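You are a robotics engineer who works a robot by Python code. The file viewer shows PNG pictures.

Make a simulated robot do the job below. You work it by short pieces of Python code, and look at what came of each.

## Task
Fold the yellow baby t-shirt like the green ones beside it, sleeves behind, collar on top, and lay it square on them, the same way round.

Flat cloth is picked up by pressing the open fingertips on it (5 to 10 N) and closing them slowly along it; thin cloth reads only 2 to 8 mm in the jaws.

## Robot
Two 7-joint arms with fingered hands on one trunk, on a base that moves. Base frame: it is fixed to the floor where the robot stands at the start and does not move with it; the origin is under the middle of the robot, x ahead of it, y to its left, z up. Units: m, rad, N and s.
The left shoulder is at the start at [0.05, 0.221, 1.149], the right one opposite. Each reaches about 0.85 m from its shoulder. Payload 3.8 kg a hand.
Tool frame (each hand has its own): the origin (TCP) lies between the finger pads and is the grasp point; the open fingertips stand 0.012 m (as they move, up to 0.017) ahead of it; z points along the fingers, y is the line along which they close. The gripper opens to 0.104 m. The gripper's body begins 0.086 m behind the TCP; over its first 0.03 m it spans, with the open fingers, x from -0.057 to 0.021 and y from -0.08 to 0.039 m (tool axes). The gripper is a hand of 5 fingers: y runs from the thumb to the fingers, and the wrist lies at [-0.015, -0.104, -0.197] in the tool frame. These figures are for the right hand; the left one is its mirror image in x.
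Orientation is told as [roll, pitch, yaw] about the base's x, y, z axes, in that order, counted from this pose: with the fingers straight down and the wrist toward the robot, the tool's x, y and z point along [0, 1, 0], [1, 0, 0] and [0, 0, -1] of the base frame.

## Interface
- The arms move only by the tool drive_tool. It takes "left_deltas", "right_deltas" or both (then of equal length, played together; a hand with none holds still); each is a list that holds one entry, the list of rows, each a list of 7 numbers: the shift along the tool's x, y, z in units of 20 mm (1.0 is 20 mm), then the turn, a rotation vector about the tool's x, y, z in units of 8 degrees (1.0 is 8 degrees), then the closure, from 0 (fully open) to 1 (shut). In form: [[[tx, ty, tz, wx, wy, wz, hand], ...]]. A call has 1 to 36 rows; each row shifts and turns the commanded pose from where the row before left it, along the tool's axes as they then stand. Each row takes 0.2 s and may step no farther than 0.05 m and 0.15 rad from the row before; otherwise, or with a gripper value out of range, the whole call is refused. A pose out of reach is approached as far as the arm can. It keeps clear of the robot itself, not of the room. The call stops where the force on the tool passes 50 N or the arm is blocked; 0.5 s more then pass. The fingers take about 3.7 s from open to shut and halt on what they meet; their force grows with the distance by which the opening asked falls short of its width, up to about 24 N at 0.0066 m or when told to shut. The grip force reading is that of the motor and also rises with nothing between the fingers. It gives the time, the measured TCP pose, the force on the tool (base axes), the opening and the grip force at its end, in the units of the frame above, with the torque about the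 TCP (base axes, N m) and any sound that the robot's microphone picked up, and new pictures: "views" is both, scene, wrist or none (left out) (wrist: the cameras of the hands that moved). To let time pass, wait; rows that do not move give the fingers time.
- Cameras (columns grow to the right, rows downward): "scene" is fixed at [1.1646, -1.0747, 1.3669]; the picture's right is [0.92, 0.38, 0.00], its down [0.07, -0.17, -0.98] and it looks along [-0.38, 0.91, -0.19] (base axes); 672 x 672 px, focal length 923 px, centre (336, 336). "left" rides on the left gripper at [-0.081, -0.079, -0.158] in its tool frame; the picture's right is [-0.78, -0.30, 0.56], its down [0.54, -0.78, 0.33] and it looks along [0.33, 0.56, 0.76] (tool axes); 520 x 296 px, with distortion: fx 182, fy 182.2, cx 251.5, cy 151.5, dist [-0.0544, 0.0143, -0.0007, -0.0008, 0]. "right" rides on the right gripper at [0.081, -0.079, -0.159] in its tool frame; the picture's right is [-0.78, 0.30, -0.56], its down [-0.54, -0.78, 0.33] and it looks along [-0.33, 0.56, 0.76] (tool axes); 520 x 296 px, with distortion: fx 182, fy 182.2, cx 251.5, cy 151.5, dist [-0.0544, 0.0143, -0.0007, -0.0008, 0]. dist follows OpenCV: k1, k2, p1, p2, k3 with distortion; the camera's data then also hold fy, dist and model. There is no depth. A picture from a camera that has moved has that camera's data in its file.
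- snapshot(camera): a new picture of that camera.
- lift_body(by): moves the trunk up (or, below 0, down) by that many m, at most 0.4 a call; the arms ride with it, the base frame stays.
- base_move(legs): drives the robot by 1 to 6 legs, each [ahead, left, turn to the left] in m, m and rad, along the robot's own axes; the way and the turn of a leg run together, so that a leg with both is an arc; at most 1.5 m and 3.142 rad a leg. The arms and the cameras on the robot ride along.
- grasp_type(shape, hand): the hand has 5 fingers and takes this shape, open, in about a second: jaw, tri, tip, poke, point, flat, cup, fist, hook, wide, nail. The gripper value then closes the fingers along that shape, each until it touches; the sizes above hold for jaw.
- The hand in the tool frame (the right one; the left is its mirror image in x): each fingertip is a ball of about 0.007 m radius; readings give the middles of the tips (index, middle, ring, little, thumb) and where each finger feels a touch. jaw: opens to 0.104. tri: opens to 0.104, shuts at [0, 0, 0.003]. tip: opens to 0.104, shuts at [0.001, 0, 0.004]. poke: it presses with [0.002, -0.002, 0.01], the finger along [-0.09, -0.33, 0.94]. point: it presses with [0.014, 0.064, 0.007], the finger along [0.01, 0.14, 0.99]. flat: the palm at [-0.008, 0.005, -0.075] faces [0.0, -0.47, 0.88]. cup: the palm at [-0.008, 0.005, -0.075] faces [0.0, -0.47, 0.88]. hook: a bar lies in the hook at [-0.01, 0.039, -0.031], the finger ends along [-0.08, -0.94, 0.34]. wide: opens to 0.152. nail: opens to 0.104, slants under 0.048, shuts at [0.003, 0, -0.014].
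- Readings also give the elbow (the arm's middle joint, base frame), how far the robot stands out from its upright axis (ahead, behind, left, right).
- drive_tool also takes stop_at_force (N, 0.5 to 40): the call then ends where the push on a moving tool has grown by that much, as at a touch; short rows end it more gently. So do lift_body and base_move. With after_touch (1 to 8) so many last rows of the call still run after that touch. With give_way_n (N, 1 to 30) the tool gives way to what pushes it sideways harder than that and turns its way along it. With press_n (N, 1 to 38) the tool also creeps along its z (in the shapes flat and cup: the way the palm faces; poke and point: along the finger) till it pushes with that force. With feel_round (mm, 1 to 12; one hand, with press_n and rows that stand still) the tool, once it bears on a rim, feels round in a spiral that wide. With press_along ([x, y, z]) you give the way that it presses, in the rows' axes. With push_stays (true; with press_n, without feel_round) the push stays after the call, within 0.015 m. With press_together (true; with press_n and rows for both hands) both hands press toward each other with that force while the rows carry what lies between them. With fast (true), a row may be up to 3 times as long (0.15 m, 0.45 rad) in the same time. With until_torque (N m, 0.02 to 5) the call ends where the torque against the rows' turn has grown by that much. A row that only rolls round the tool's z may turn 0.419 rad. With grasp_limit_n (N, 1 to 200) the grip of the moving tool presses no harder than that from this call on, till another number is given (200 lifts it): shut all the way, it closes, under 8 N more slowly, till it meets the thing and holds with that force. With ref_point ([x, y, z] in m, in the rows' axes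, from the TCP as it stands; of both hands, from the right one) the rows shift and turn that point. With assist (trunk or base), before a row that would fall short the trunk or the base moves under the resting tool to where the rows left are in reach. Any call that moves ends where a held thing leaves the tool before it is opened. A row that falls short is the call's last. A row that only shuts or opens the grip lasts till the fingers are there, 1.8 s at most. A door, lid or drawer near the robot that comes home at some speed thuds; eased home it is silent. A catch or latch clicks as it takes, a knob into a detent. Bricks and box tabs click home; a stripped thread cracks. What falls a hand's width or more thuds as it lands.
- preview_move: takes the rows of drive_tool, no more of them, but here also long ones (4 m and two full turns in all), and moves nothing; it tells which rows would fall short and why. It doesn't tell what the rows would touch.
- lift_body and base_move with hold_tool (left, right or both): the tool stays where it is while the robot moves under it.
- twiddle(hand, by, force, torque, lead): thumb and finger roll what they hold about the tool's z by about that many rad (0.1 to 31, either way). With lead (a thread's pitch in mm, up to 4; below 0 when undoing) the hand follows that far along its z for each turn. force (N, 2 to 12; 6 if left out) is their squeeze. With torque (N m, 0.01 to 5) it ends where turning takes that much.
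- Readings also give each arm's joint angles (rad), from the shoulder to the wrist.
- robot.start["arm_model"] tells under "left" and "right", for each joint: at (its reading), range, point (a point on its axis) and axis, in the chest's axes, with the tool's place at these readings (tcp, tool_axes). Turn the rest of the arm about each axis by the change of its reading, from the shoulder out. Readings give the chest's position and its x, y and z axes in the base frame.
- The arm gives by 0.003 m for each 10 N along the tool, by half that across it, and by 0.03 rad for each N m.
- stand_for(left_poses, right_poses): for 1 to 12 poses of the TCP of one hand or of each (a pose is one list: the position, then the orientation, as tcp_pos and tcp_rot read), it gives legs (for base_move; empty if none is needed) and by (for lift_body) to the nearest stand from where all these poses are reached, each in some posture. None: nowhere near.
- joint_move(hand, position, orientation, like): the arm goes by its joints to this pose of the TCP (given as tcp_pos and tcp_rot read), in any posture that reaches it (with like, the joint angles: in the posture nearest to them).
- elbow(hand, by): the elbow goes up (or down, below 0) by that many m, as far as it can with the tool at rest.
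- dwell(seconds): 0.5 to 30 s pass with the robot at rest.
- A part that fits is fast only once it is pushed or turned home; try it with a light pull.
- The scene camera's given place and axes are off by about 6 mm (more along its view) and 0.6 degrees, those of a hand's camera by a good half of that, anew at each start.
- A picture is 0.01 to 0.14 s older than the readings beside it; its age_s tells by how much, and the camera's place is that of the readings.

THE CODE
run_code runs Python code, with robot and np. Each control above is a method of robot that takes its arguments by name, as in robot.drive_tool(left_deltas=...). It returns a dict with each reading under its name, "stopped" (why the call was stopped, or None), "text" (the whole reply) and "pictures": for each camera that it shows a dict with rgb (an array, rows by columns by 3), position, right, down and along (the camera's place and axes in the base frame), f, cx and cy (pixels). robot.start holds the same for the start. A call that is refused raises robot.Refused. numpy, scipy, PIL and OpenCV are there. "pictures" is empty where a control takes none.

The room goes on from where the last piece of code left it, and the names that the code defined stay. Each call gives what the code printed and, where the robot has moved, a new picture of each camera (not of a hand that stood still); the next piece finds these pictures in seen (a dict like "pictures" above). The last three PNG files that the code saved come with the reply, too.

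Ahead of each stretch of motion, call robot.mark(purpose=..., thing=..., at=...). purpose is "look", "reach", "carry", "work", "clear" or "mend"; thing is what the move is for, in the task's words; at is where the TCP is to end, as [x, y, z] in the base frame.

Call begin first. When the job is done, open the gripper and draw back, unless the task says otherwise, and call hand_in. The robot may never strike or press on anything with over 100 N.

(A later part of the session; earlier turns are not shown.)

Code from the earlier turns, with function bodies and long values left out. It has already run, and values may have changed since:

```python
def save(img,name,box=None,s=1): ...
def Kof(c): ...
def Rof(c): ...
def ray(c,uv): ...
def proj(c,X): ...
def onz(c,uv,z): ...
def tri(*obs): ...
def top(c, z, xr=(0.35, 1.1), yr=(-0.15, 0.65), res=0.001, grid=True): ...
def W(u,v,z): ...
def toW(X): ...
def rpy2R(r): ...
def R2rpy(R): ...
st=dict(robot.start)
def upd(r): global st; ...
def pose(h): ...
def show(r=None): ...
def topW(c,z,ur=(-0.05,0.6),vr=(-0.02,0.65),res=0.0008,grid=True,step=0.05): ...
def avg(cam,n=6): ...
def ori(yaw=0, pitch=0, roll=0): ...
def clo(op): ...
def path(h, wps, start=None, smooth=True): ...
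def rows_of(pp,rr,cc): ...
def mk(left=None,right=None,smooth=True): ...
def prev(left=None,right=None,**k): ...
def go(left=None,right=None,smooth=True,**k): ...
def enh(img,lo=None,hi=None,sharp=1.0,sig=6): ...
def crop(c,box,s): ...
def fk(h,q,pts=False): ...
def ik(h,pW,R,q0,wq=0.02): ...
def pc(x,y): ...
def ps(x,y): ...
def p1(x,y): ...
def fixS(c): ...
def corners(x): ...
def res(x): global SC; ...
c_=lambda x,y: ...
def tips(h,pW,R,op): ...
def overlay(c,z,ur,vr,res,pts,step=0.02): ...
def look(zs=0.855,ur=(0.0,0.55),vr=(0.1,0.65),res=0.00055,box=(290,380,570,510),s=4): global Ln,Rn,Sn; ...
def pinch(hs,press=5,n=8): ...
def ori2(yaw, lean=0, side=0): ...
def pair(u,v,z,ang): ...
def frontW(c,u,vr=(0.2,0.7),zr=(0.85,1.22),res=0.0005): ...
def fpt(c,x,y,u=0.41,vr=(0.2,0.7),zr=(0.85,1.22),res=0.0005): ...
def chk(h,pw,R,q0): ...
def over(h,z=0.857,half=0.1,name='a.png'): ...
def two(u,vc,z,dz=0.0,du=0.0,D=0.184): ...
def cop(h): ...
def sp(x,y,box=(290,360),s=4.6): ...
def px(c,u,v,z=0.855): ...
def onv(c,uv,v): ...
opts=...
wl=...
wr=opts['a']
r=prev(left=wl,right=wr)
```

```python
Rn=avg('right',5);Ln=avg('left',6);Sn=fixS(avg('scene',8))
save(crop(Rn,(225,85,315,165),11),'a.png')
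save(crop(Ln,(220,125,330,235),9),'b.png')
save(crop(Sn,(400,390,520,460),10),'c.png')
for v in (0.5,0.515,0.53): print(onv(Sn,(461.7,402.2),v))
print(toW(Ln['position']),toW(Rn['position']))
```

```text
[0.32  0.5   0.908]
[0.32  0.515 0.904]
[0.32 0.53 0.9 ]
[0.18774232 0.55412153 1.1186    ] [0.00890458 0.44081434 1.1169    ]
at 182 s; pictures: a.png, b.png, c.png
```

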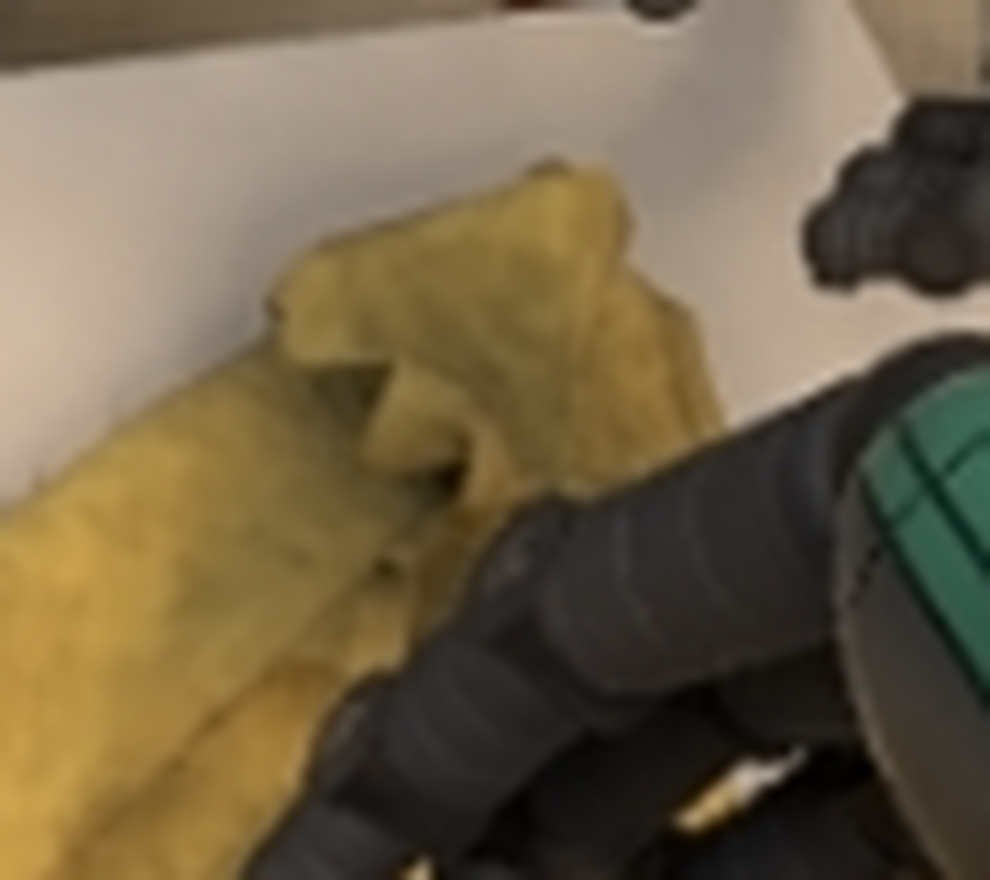

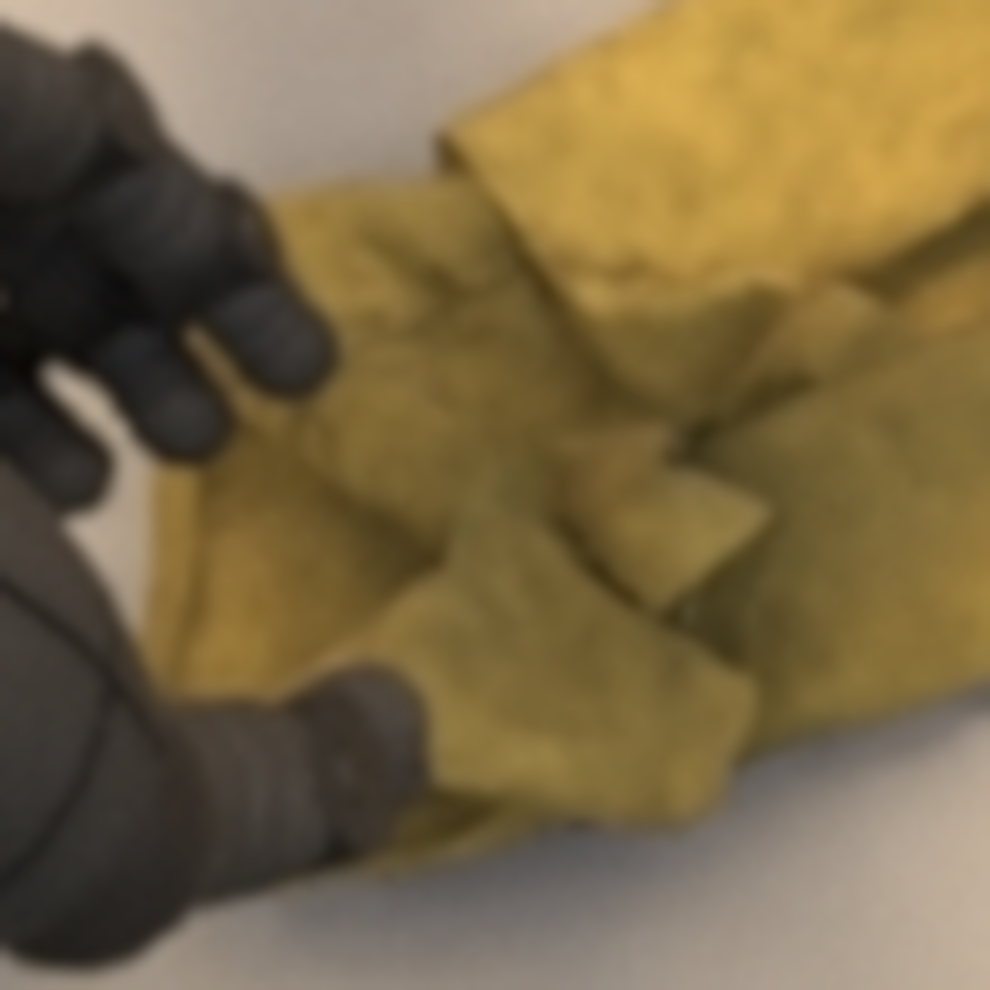

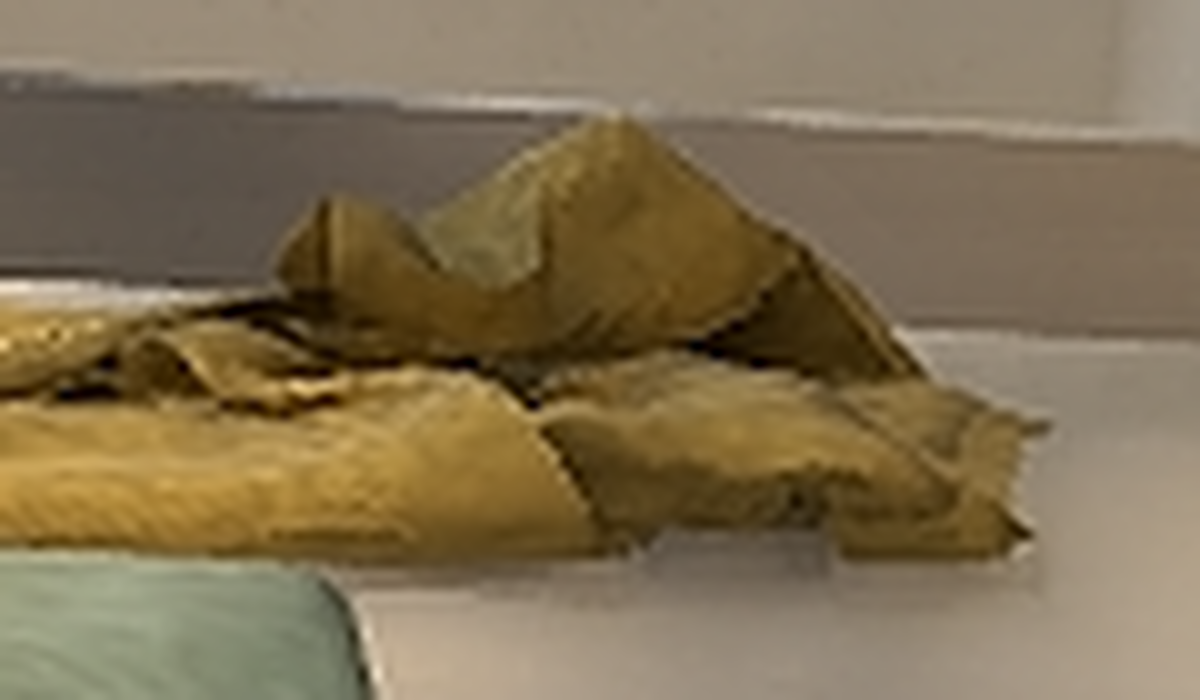

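```python
def rp(x,y): return (225+x/11,85+y/11)
def lp(x,y): return (220+x/9,125+y/9)
def sp(x,y): return (400+x/10,390+y/10)
for n,o in (('peak',[(Rn,rp(600,175)),(Sn,sp(620,118))]),('peak2',[(Rn,rp(550,165)),(Sn,sp(620,118))]),
 ('near corner',[(Rn,rp(280,300)),(Ln,lp(715,815))]),('near corner b',[(Rn,rp(300,360)),(Ln,lp(752,690))]),
 ('inner cuff',[(Rn,rp(400,362)),(Ln,lp(660,605)),(Sn,sp(330,200))]),('inner cuff2',[(Rn,rp(362,455)),(Ln,lp(770,510)),(Sn,sp(280,265))]),('collar tip L',[(Rn,rp(690,315)),(Sn,sp(1050,428))])):
    X,e=tri(*o);print(n,toW(X).round(3),e)
save(np.hstack([topW(Rn,0.89,(0.22,0.4),(0.44,0.58),0.0002,step=0.02),topW(Ln,0.89,(0.22,0.4),(0.44,0.58),0.0002,step=0.02)]),'a.png')
```

```text
peak [0.32  0.522 0.903] [0.0, 0.0]
peak2 [0.319 0.529 0.899] [0.0027, 0.0027]
near corner [0.283 0.533 0.851] [0.0008, 0.0008]
near corner b [0.27  0.517 0.861] [0.0003, 0.0003]
inner cuff [0.268 0.506 0.887] [0.0028, 0.0056, 0.0038]
inner cuff2 [0.257 0.493 0.877] [0.0008, 0.0018, 0.0012]
collar tip L [0.405 0.505 0.849] [0.0008, 0.0008]
at 182 s; pictures: a.png
```

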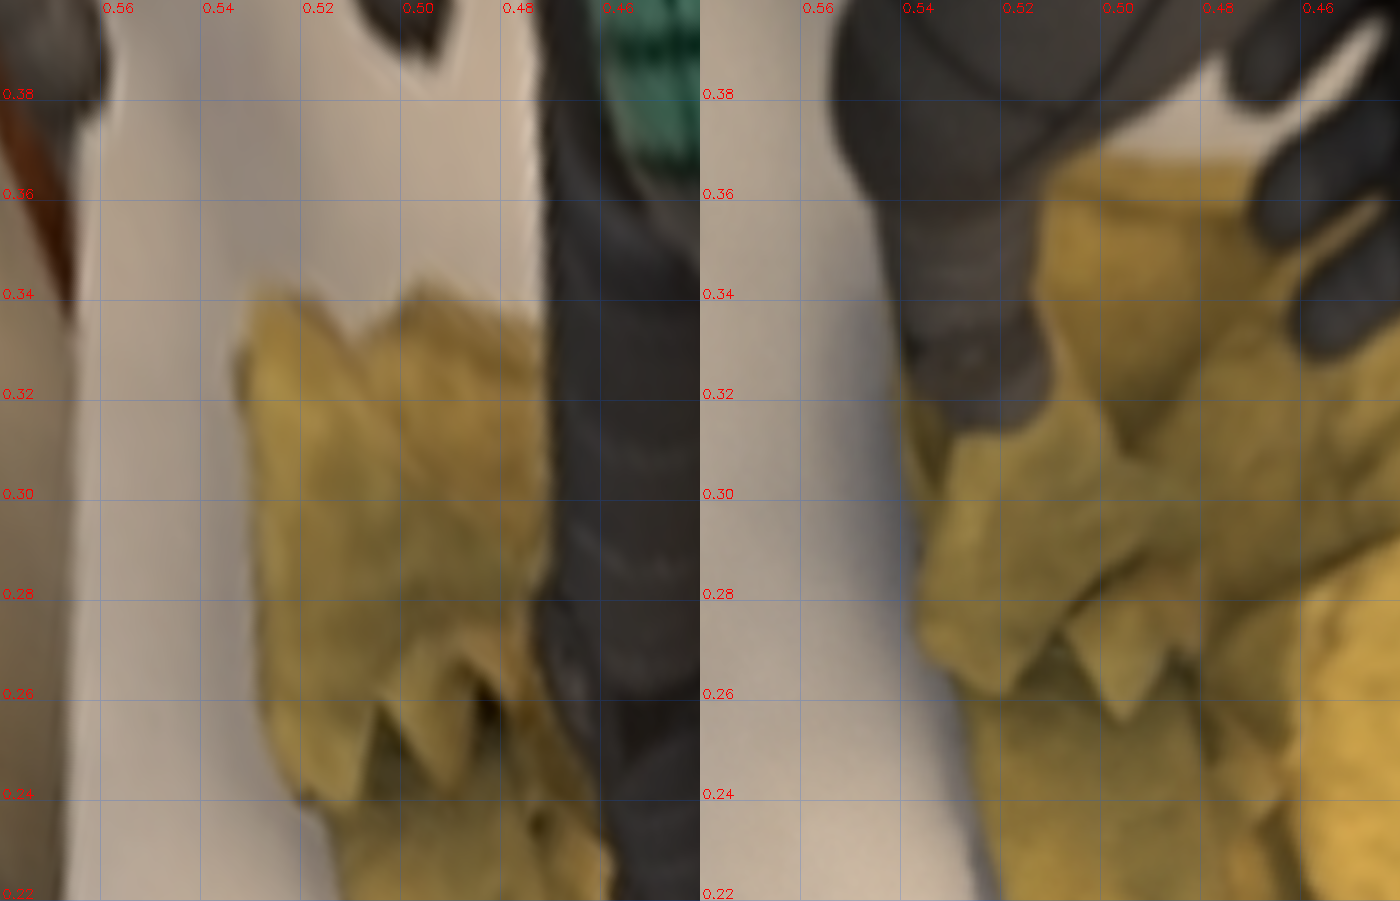

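```python
robot.mark(purpose='work',thing='lay the left sleeve flat on the back of the yellow t-shirt',at=W(0.302,0.41,0.90).tolist())
wl=[((0.299,0.530,0.915),ori(-80,-12),clo(0.042),5),((0.298,0.530,0.882),ori(-82,-18),clo(0.042),4)]
wr=[((0.17,0.31,0.975),ori(25),None,9)]
r=prev(left=wl,right=wr)
if 'every row is in reach' in r['text']:
    go(left=wl,right=wr)
    p,R=pose('left');T=p+np.array(st['left_fingertips'])@R.T;print(toW(T).round(3))
    save(crop(avg('left',4),(200,120,330,250),7),'a.png')
    c=avg('right',3);q=px(c,0.3,0.51);save(crop(c,(int(q[0])-60,int(q[1])-50,int(q[0])+60,int(q[1])+50),8),'b.png')
    save(crop(fixS(avg('scene',5)),(400,380,520,460),9),'c.png')
```

```text
left_deltas 9 max step 0.012 rot 0.055
right_deltas 9 max step 0.014 rot 0.02
every row is in reach
left fingertips at the last pose, as now bent (base frame): [[0.723, 0.637, 0.886], [0.739, 0.643, 0.886], [0.755, 0.649, 0.89], [0.768, 0.657, 0.901], [0.713, 0.682, 0.872]]
right fingertips at the last pose, as now bent (base frame): [[0.659, 0.437, 0.972], [0.67, 0.424, 0.971], [0.681, 0.411, 0.975], [0.691, 0.4, 0.987], [0.625, 0.403, 0.972]]
left_deltas 9 max step 0.012 rot 0.055
right_deltas 9 max step 0.014 rot 0.02
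t 184.2 stopped None
left W [0.2976 0.5294 0.8822] rpyW [ -0.3 -18.1 -81.9] F [0.5, -0.1, 0.0] open 0.0411 gf 0.0 q [1.166, 0.377, -0.539, 0.784, 1.59, -1.457, -1.353] elb [-0.04  0.7   1.03]
right W [0.1705 0.3098 0.9749] rpyW [ 0.2  0.  24.9] F [-0.2, -0.3, 0.2] open 0.0349 gf 0.0 q [1.998, 0.834, -1.815, 2.016, -1.894, 0.998, -2.258] elb [-0.08 -0.03  1.2 ]
left joints allow a turn about the tool's z of: [0.175, -3.316]
right joints allow a turn about the tool's z of: [5.76, -0.349]
stops so far: 1
[[0.295 0.501 0.887]
 [0.313 0.503 0.887]
 [0.329 0.506 0.89 ]
 [0.343 0.51  0.902]
 [0.294 0.556 0.871]]
at 184 s; pictures: scene, right, left, a.png, b.png, c.png
```

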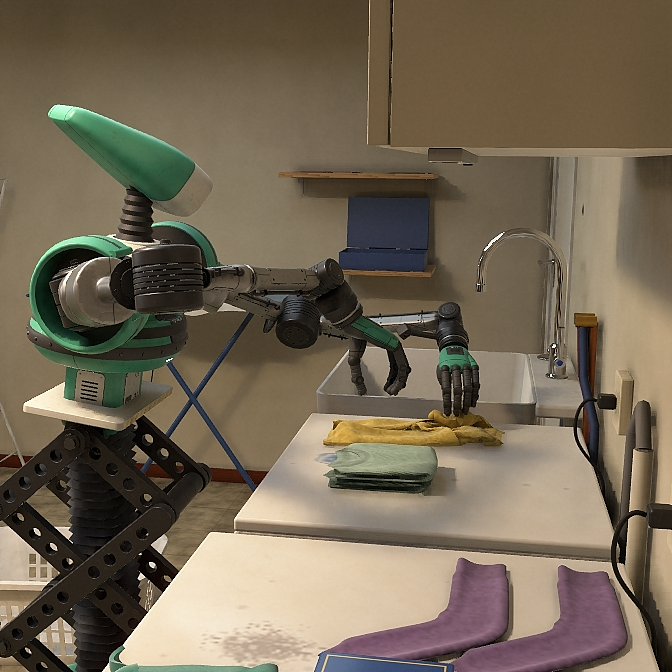

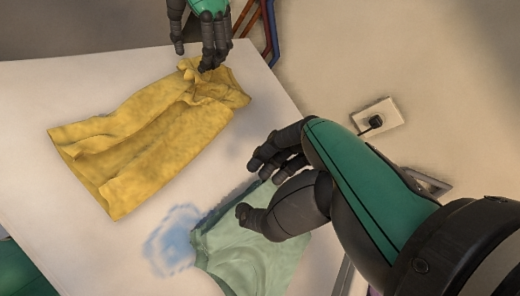

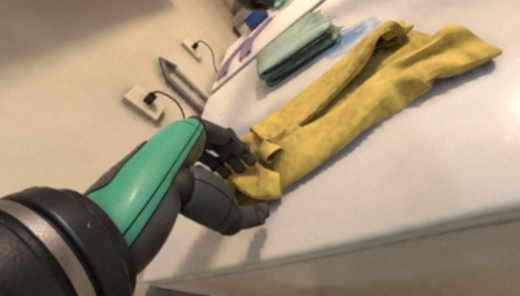

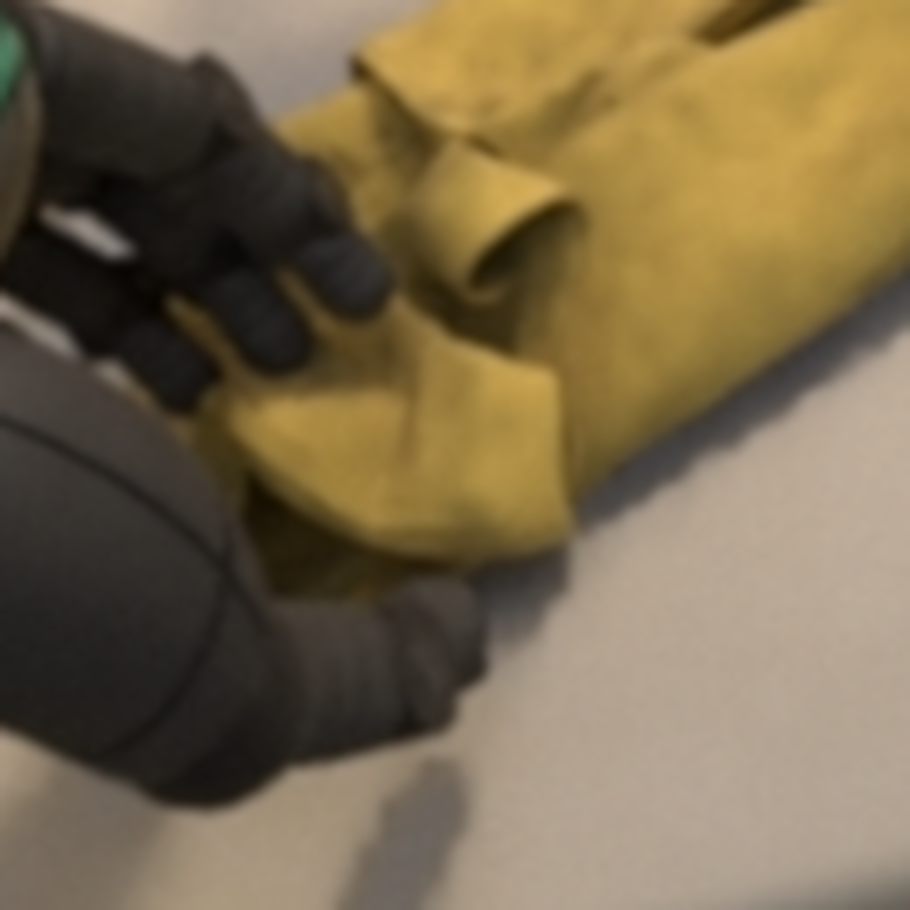

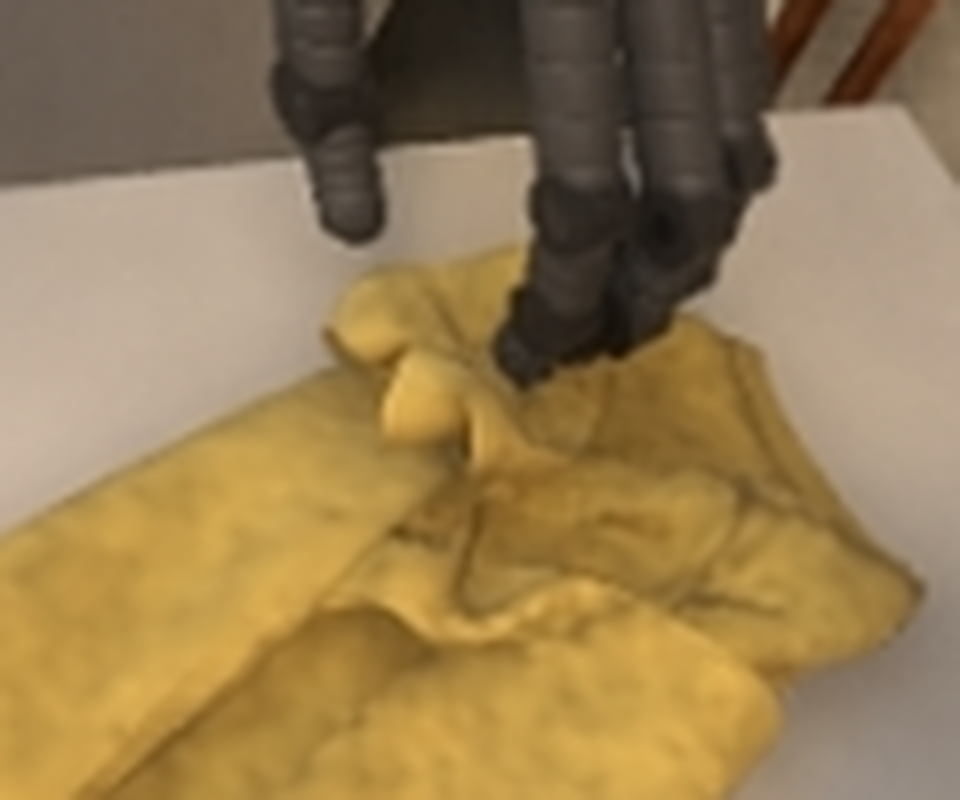

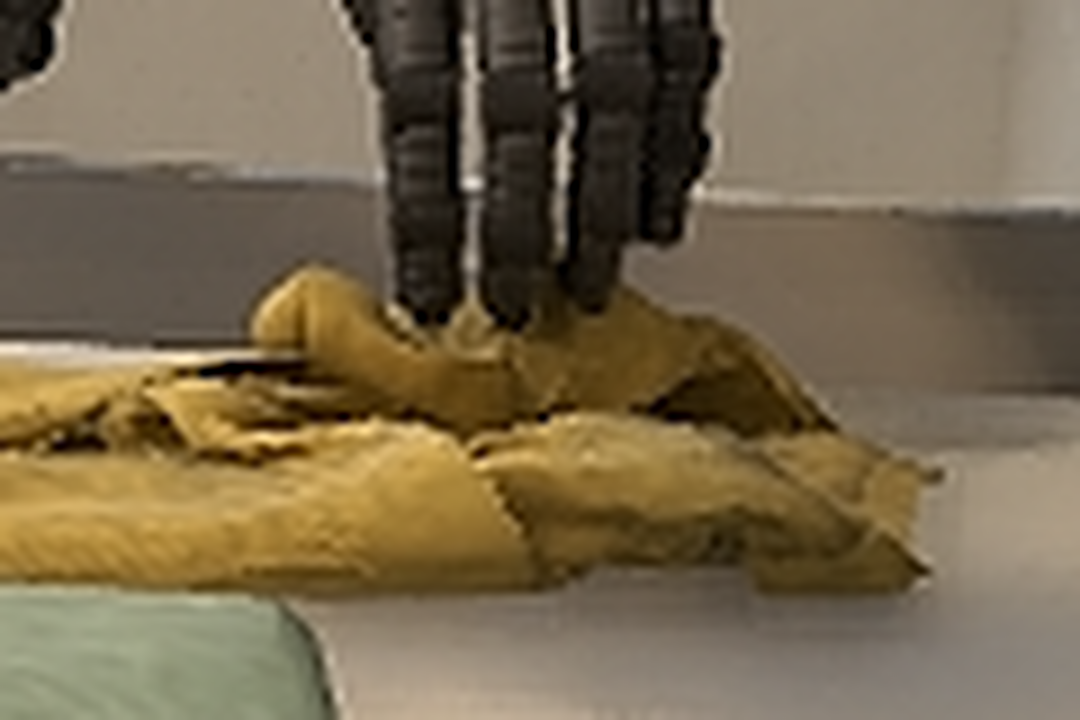

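```python
Rr=ori(-82,-27)
off=toW(W(0,0,0)+Rr@np.array(st['left_fingertips'][4]))-toW(W(0,0,0));print(off)
def th(u,v,z): return tuple(np.array([u,v,z])-off)
wl=[(th(0.296,0.547,0.867),Rr,None,3),(th(0.296,0.533,0.874),Rr,None,3),(th(0.297,0.508,0.888),Rr,None,4)]
r=prev(left=wl)
if 'every row is in reach' in r['text']:
    go(left=wl)
    save(crop(avg('left',4),(200,120,330,250),7),'a.png')
    c=avg('right',3);q=px(c,0.3,0.49);save(crop(c,(int(q[0])-60,int(q[1])-50,int(q[0])+60,int(q[1])+50),8),'b.png')
    save(crop(fixS(avg('scene',5)),(400,380,520,460),9),'c.png')
```

```text
[-0.00368582  0.02478889 -0.01557484]
left_deltas 10 max step 0.008 rot 0.052
every row is in reach
left fingertips at the last pose, as now bent (base frame): [[0.737, 0.59, 0.913], [0.753, 0.596, 0.913], [0.769, 0.603, 0.916], [0.781, 0.612, 0.928], [0.725, 0.64, 0.887]]
left_deltas 10 max step 0.008 rot 0.052
t 186.6 stopped None
left W [0.3014 0.4833 0.9034] rpyW [  0.2 -26.9 -82.2] F [0.4, 0.1, 0.0] open 0.0411 gf 0.1 q [1.133, 0.316, -0.471, 0.81, 1.649, -1.412, -1.353] elb [-0.04  0.68  1.02]
right W [0.1704 0.31   0.9747] rpyW [ 0.2  0.  24.9] F [0.3, -0.3, 0.3] open 0.0349 gf 0.2 q [1.998, 0.834, -1.815, 2.016, -1.894, 1.0, -2.258] elb [-0.08 -0.03  1.2 ]
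left joints allow a turn about the tool's z of: [0.175, -3.316]
stops so far: 1
at 187 s; pictures: scene, left, a.png, b.png, c.png
```

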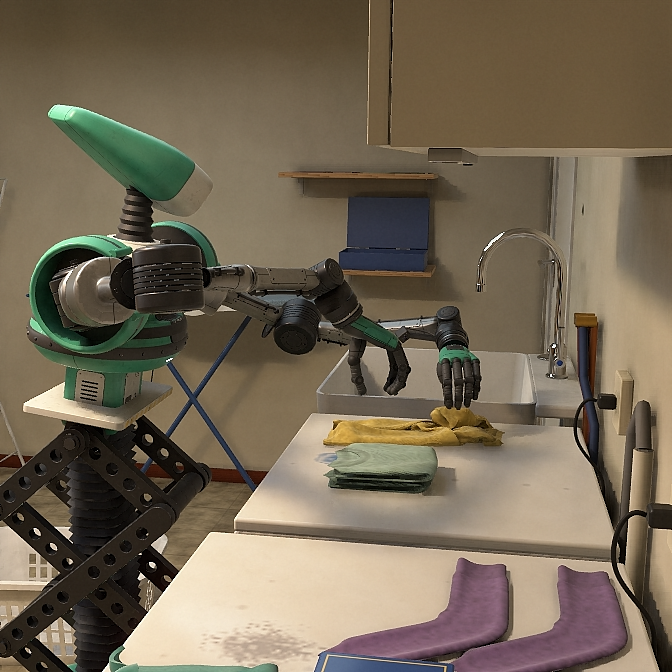

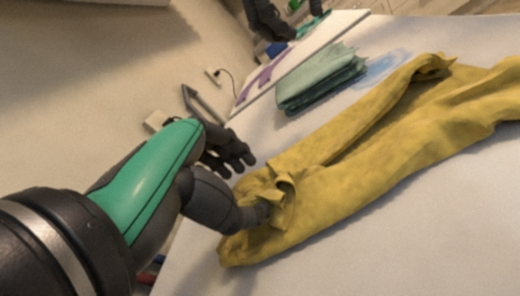

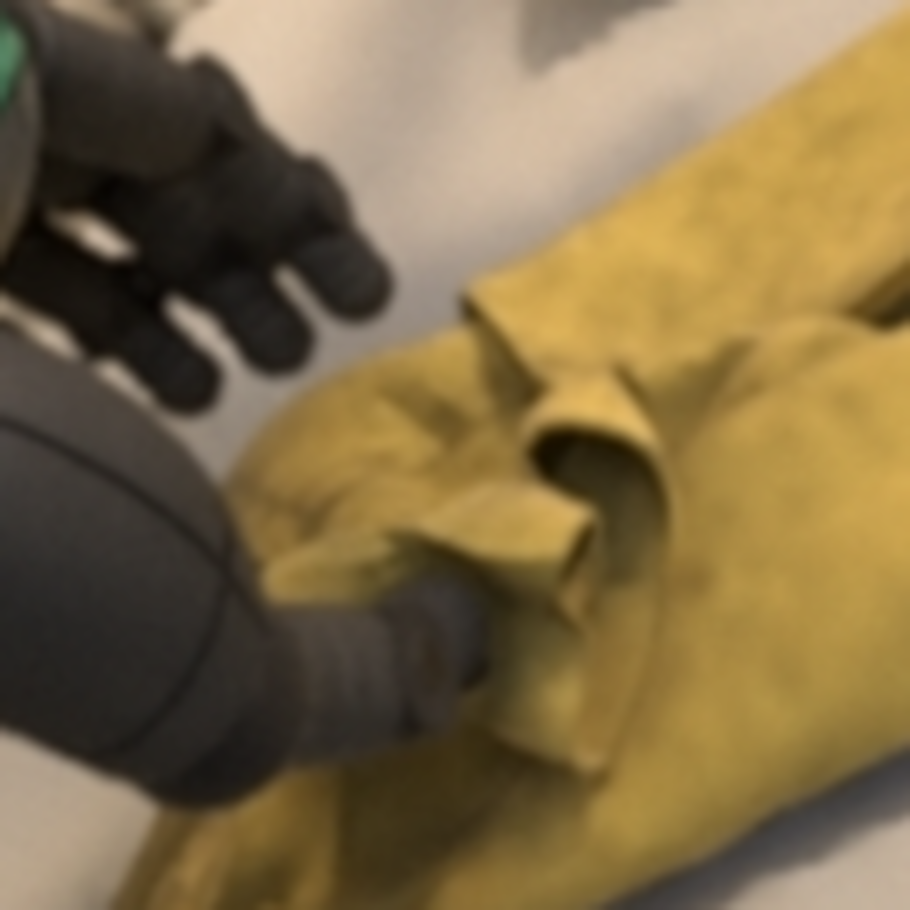

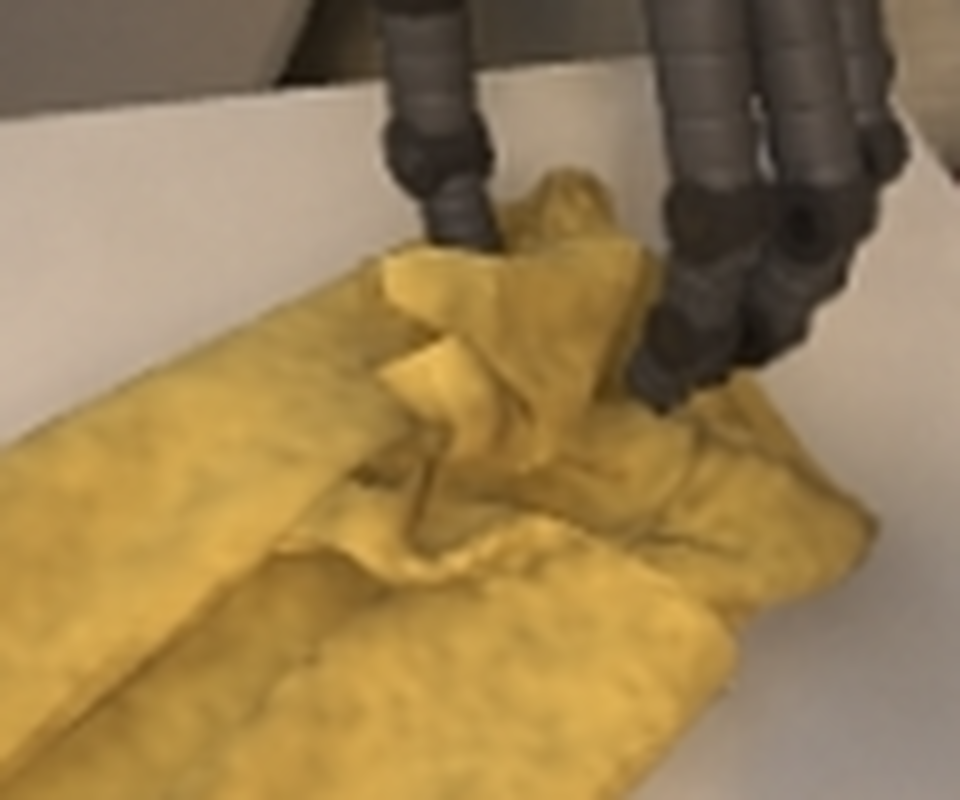

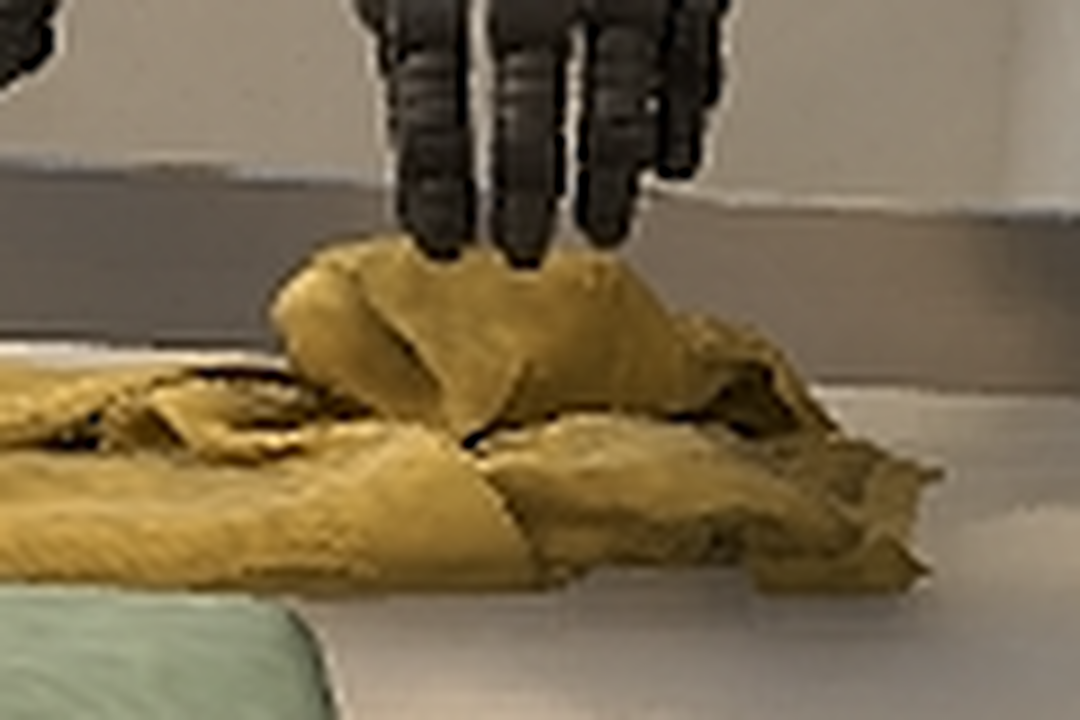

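```python
wl=[(th(0.297,0.482,0.891),Rr,None,3),(th(0.298,0.452,0.887),Rr,None,5)]
r=prev(left=wl)
if 'every row is in reach' in r['text']:
    go(left=wl)
    save(crop(avg('left',4),(200,120,330,296),6),'a.png')
    c=avg('right',3);q=px(c,0.3,0.47);save(crop(c,(int(q[0])-60,int(q[1])-50,int(q[0])+60,int(q[1])+50),8),'b.png')
    save(crop(fixS(avg('scene',5)),(400,380,520,460),9),'c.png')
```

```text
left_deltas 8 max step 0.01 rot 0.001
every row is in reach
left fingertips at the last pose, as now bent (base frame): [[0.75, 0.536, 0.912], [0.766, 0.542, 0.912], [0.782, 0.548, 0.915], [0.794, 0.558, 0.928], [0.738, 0.585, 0.887]]
left_deltas 8 max step 0.01 rot 0.001
t 189.1 stopped None
left W [0.3013 0.428  0.9032] rpyW [  0.2 -26.9 -82.2] F [0.7, 0.2, 0.3] open 0.0411 gf 0.0 q [1.134, 0.25, -0.536, 0.841, 1.637, -1.321, -1.293] elb [-0.03  0.66  1.01]
right W [0.1703 0.3101 0.9747] rpyW [ 0.2  0.  24.9] F [0.0, -0.3, 0.4] open 0.0349 gf 0.2 q [1.998, 0.833, -1.817, 2.016, -1.895, 1.0, -2.258] elb [-0.08 -0.03  1.2 ]
left joints allow a turn about the tool's z of: [0.175, -3.316]
stops so far: 1
at 190 s; pictures: scene, left, a.png, b.png, c.png
```

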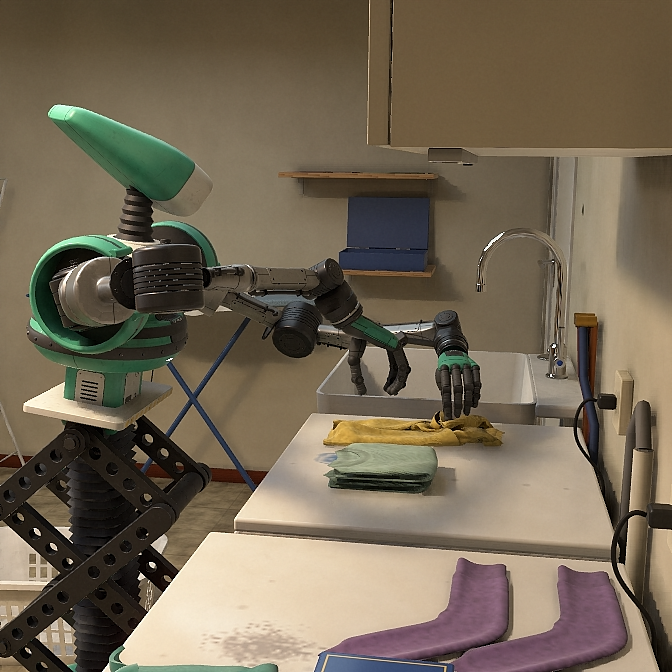

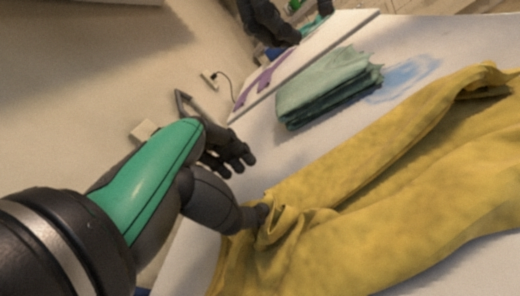

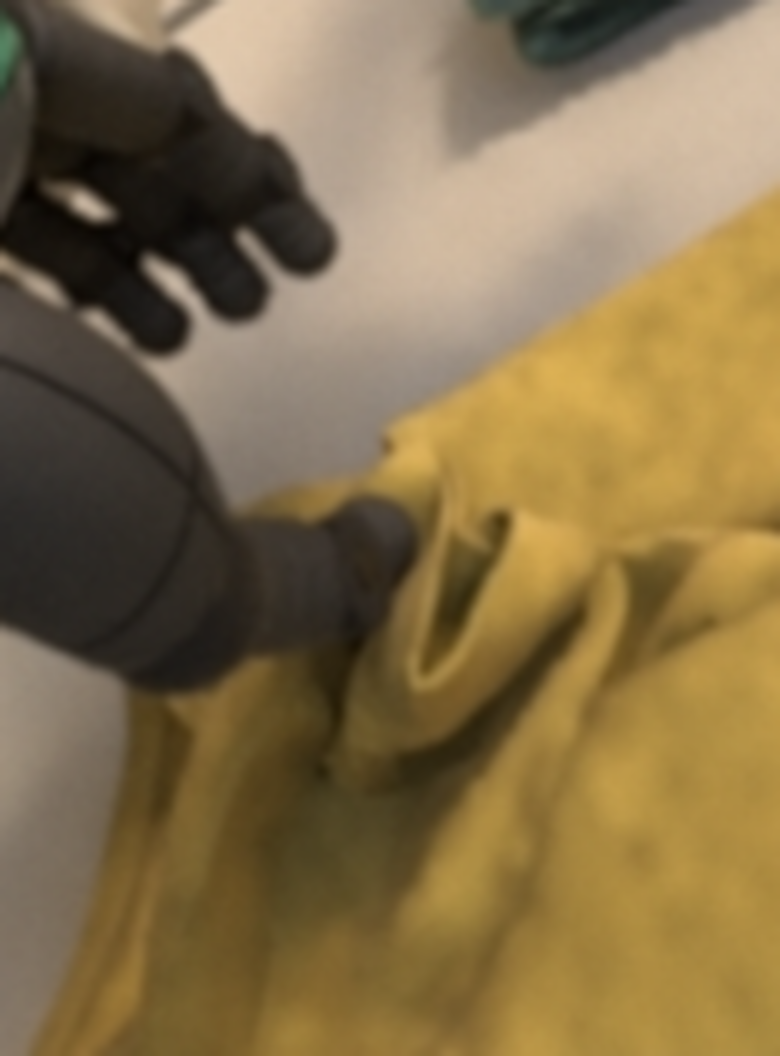

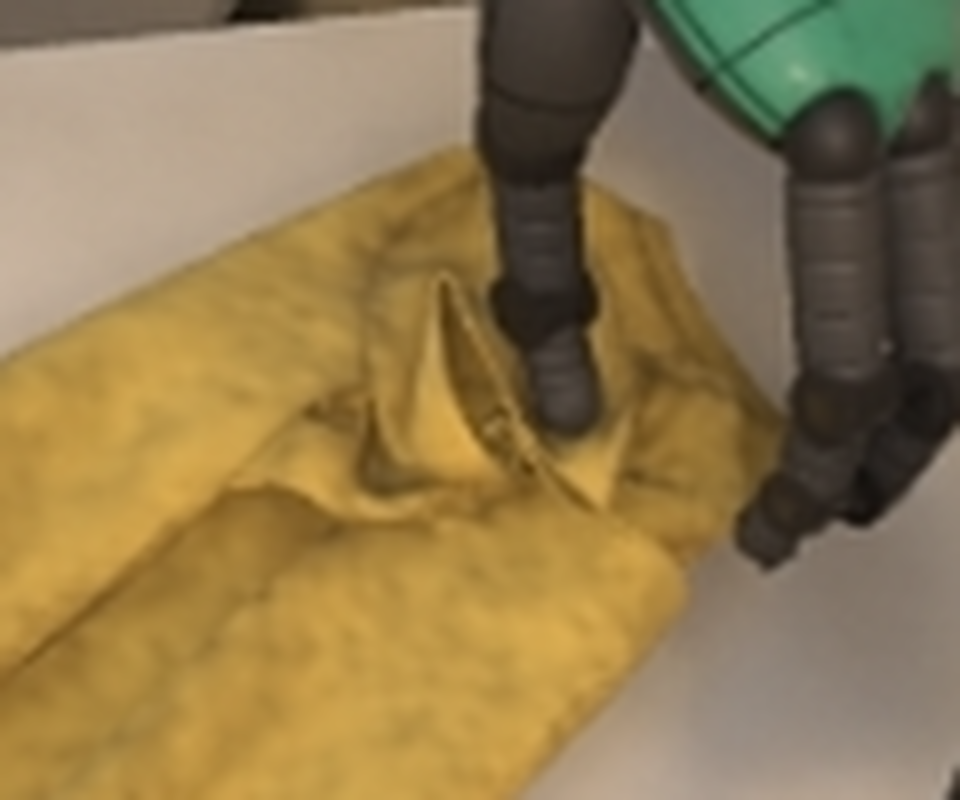

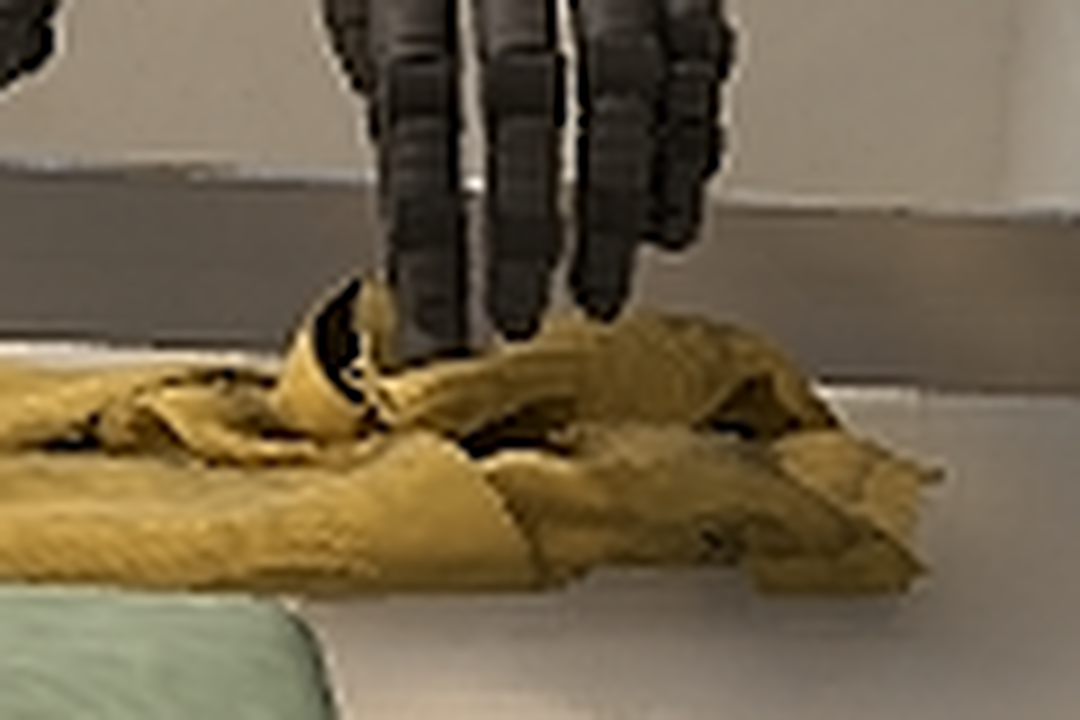

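```python
wl=[(th(0.286,0.461,0.889),Rr,None,2),(th(0.258,0.458,0.887),Rr,None,4),((0.25,0.445,0.93),ori(-76,-20),None,3),((0.29,0.53,0.965),ori(-50,0),clo(0.034),7)]
r=prev(left=wl)
if 'every row is in reach' in r['text']:
    go(left=wl)
    look(ur=(0,0.44),vr=(0.22,0.66),res=0.00042,box=(290,370,530,490),s=4.6)
```

```text
left_deltas 16 max step 0.021 rot 0.082
every row is in reach
left fingertips at the last pose, as now bent (base frame): [[0.731, 0.638, 0.96], [0.741, 0.652, 0.96], [0.752, 0.665, 0.963], [0.763, 0.676, 0.976], [0.689, 0.677, 0.961]]
left_deltas 16 max step 0.021 rot 0.082
t 196.8 stopped None
left W [0.29   0.53   0.9637] rpyW [ -0.4  -0.1 -49.8] F [0.5, 0.0, -0.1] open 0.0351 gf 0.0 q [1.194, 0.522, -0.663, 1.337, 1.183, -1.403, -0.372] elb [-0.05  0.73  1.04]
right W [0.1703 0.3101 0.9748] rpyW [ 0.2  0.  24.9] F [0.0, -0.3, 0.2] open 0.0349 gf 0.1 q [1.998, 0.834, -1.817, 2.016, -1.895, 1.0, -2.258] elb [-0.08 -0.03  1.2 ]
left joints allow a turn about the tool's z of: [0.873, -2.618]
stops so far: 1
at 197 s; pictures: scene, left, a.png, b.png, c.png
```

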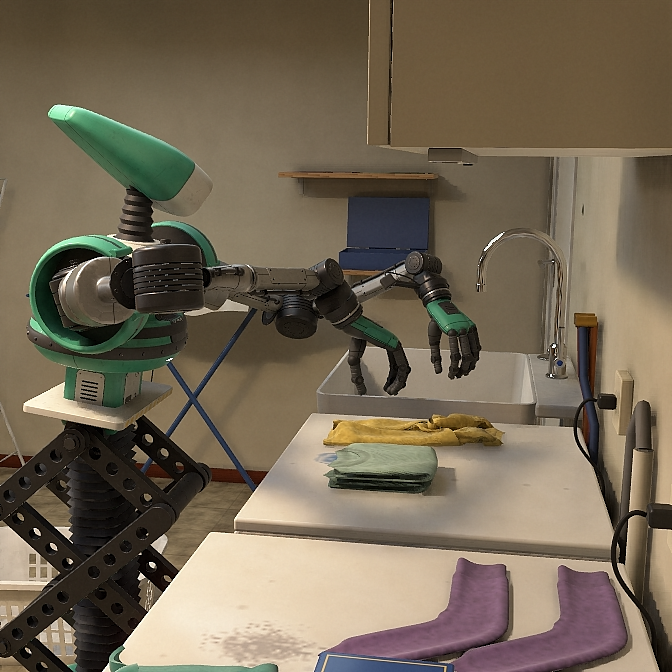

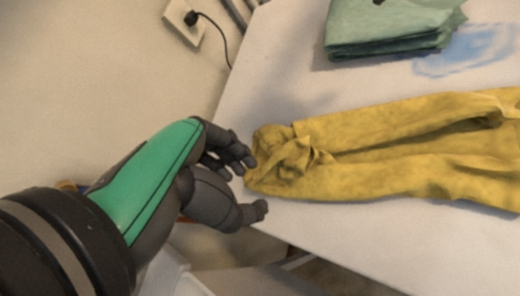

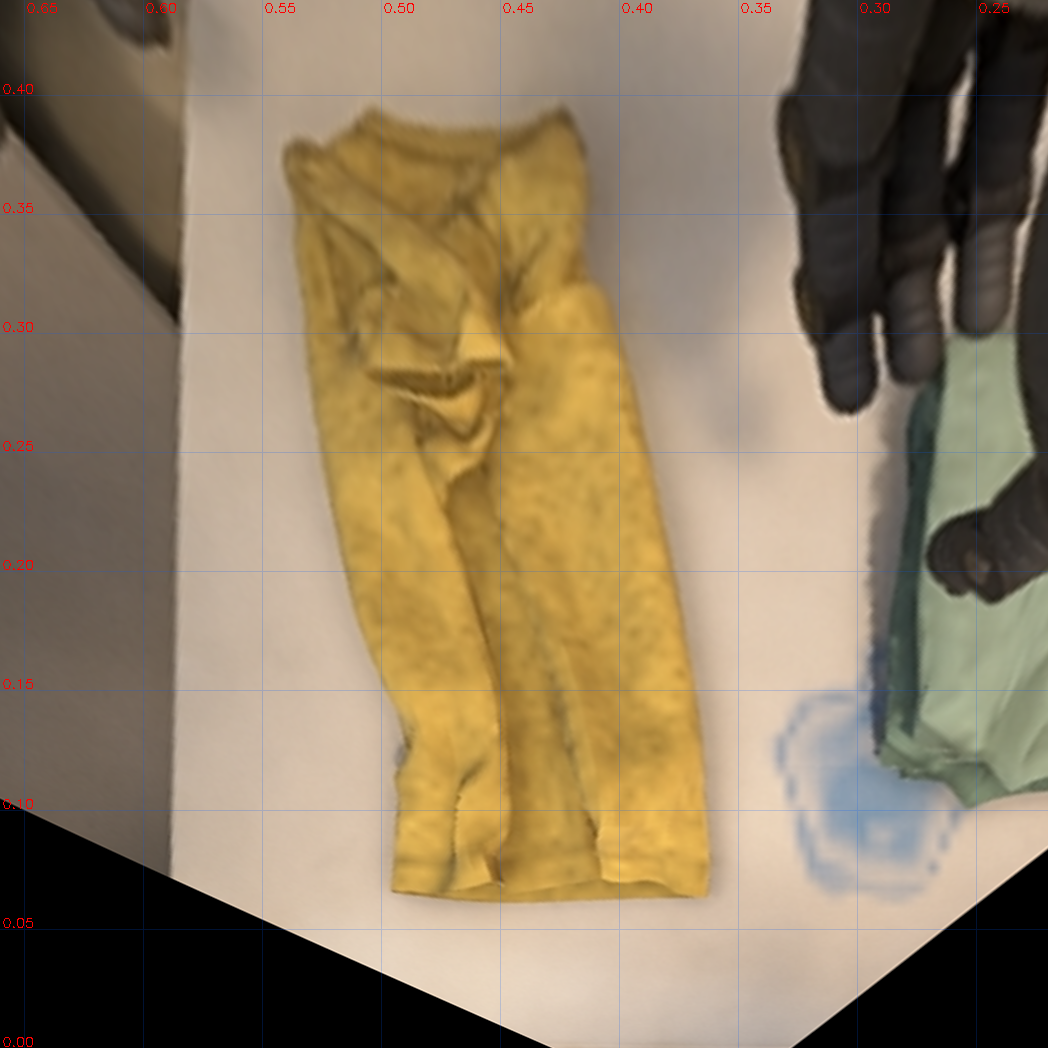

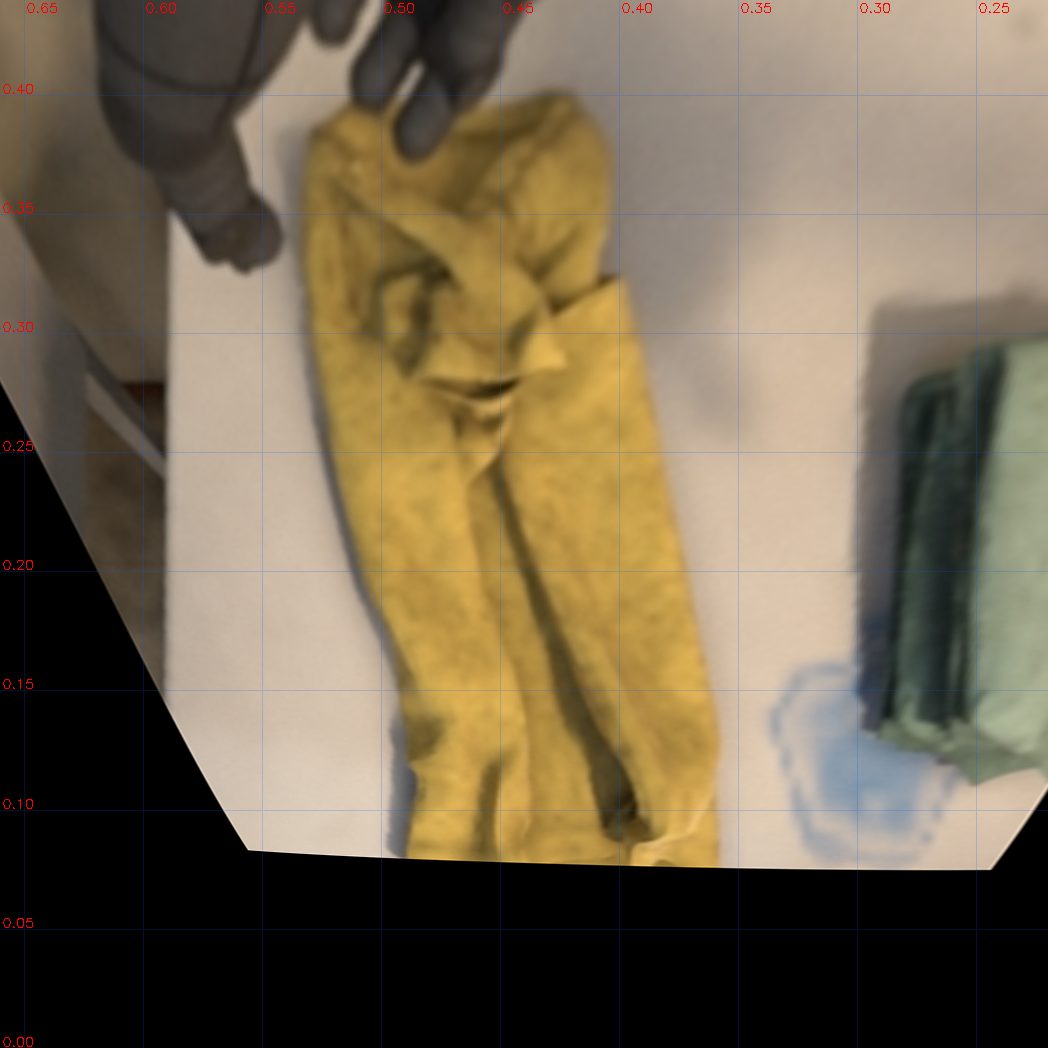

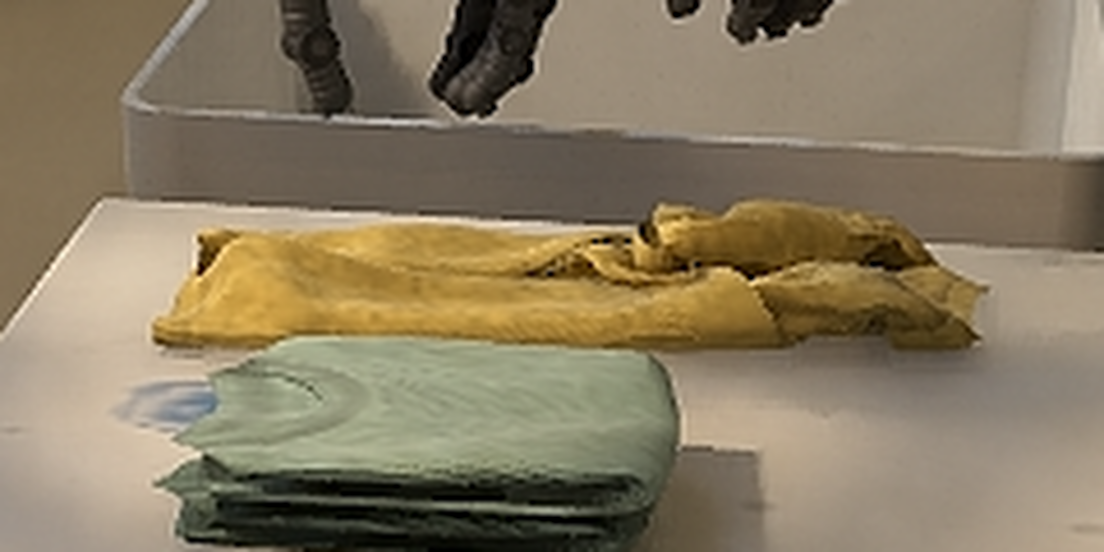

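```python
import io,contextlib
def pv(left=None,right=None):
    with contextlib.redirect_stdout(io.StringIO()):
        a=mk(left,right)
    t=robot.preview_move(**a)['text']
    return ' | '.join(l[:230] for l in t.split('\n') if 'fingertips' not in l)
def ori3(yaw,side=0,pitch=0):
    # yaw, then lean about the hand's own closing line (side>0: fingertips point left), then pitch
    return ori(yaw,pitch,side)
print(toW(W(0,0,0)+ori3(0,10)@np.array([0,0,1.])))
PR=(0.358,0.426,0.862);PL=(0.357,0.515,0.862)
for yr,yl,ph in ((25,-25,10),(25,-25,15),(25,-35,12),(20,-15,18),(28,-45,10),(15,-10,22)):
    wr=[((PR[0]-.02,PR[1]-.02,0.92),ori3(yr,ph),None,10),(PR,None,None,5)]
    wl=[((PL[0]-.02,PL[1]+.02,0.92),ori3(yl,-ph),None,10),(PL,None,None,5)]
    print(yr,yl,ph,pv(wl,wr))
```

```text
[ 1.73756128e-17  1.73648178e-01 -9.84807753e-01]
25 -25 10 every row is in reach
25 -25 15 every row is in reach
25 -35 12 every row is in reach
20 -15 18 every row is in reach
28 -45 10 right hand would fall short: row 15 (row 15: joint 7 at its end (1 is at the shoulder); short by 0.012 m and 0.0 rad; another posture of the arm reaches the last pose; with assist the robot looks for a place from which the rows ar
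15 -10 22 every row is in reach
at 197 s; pictures: scene
```

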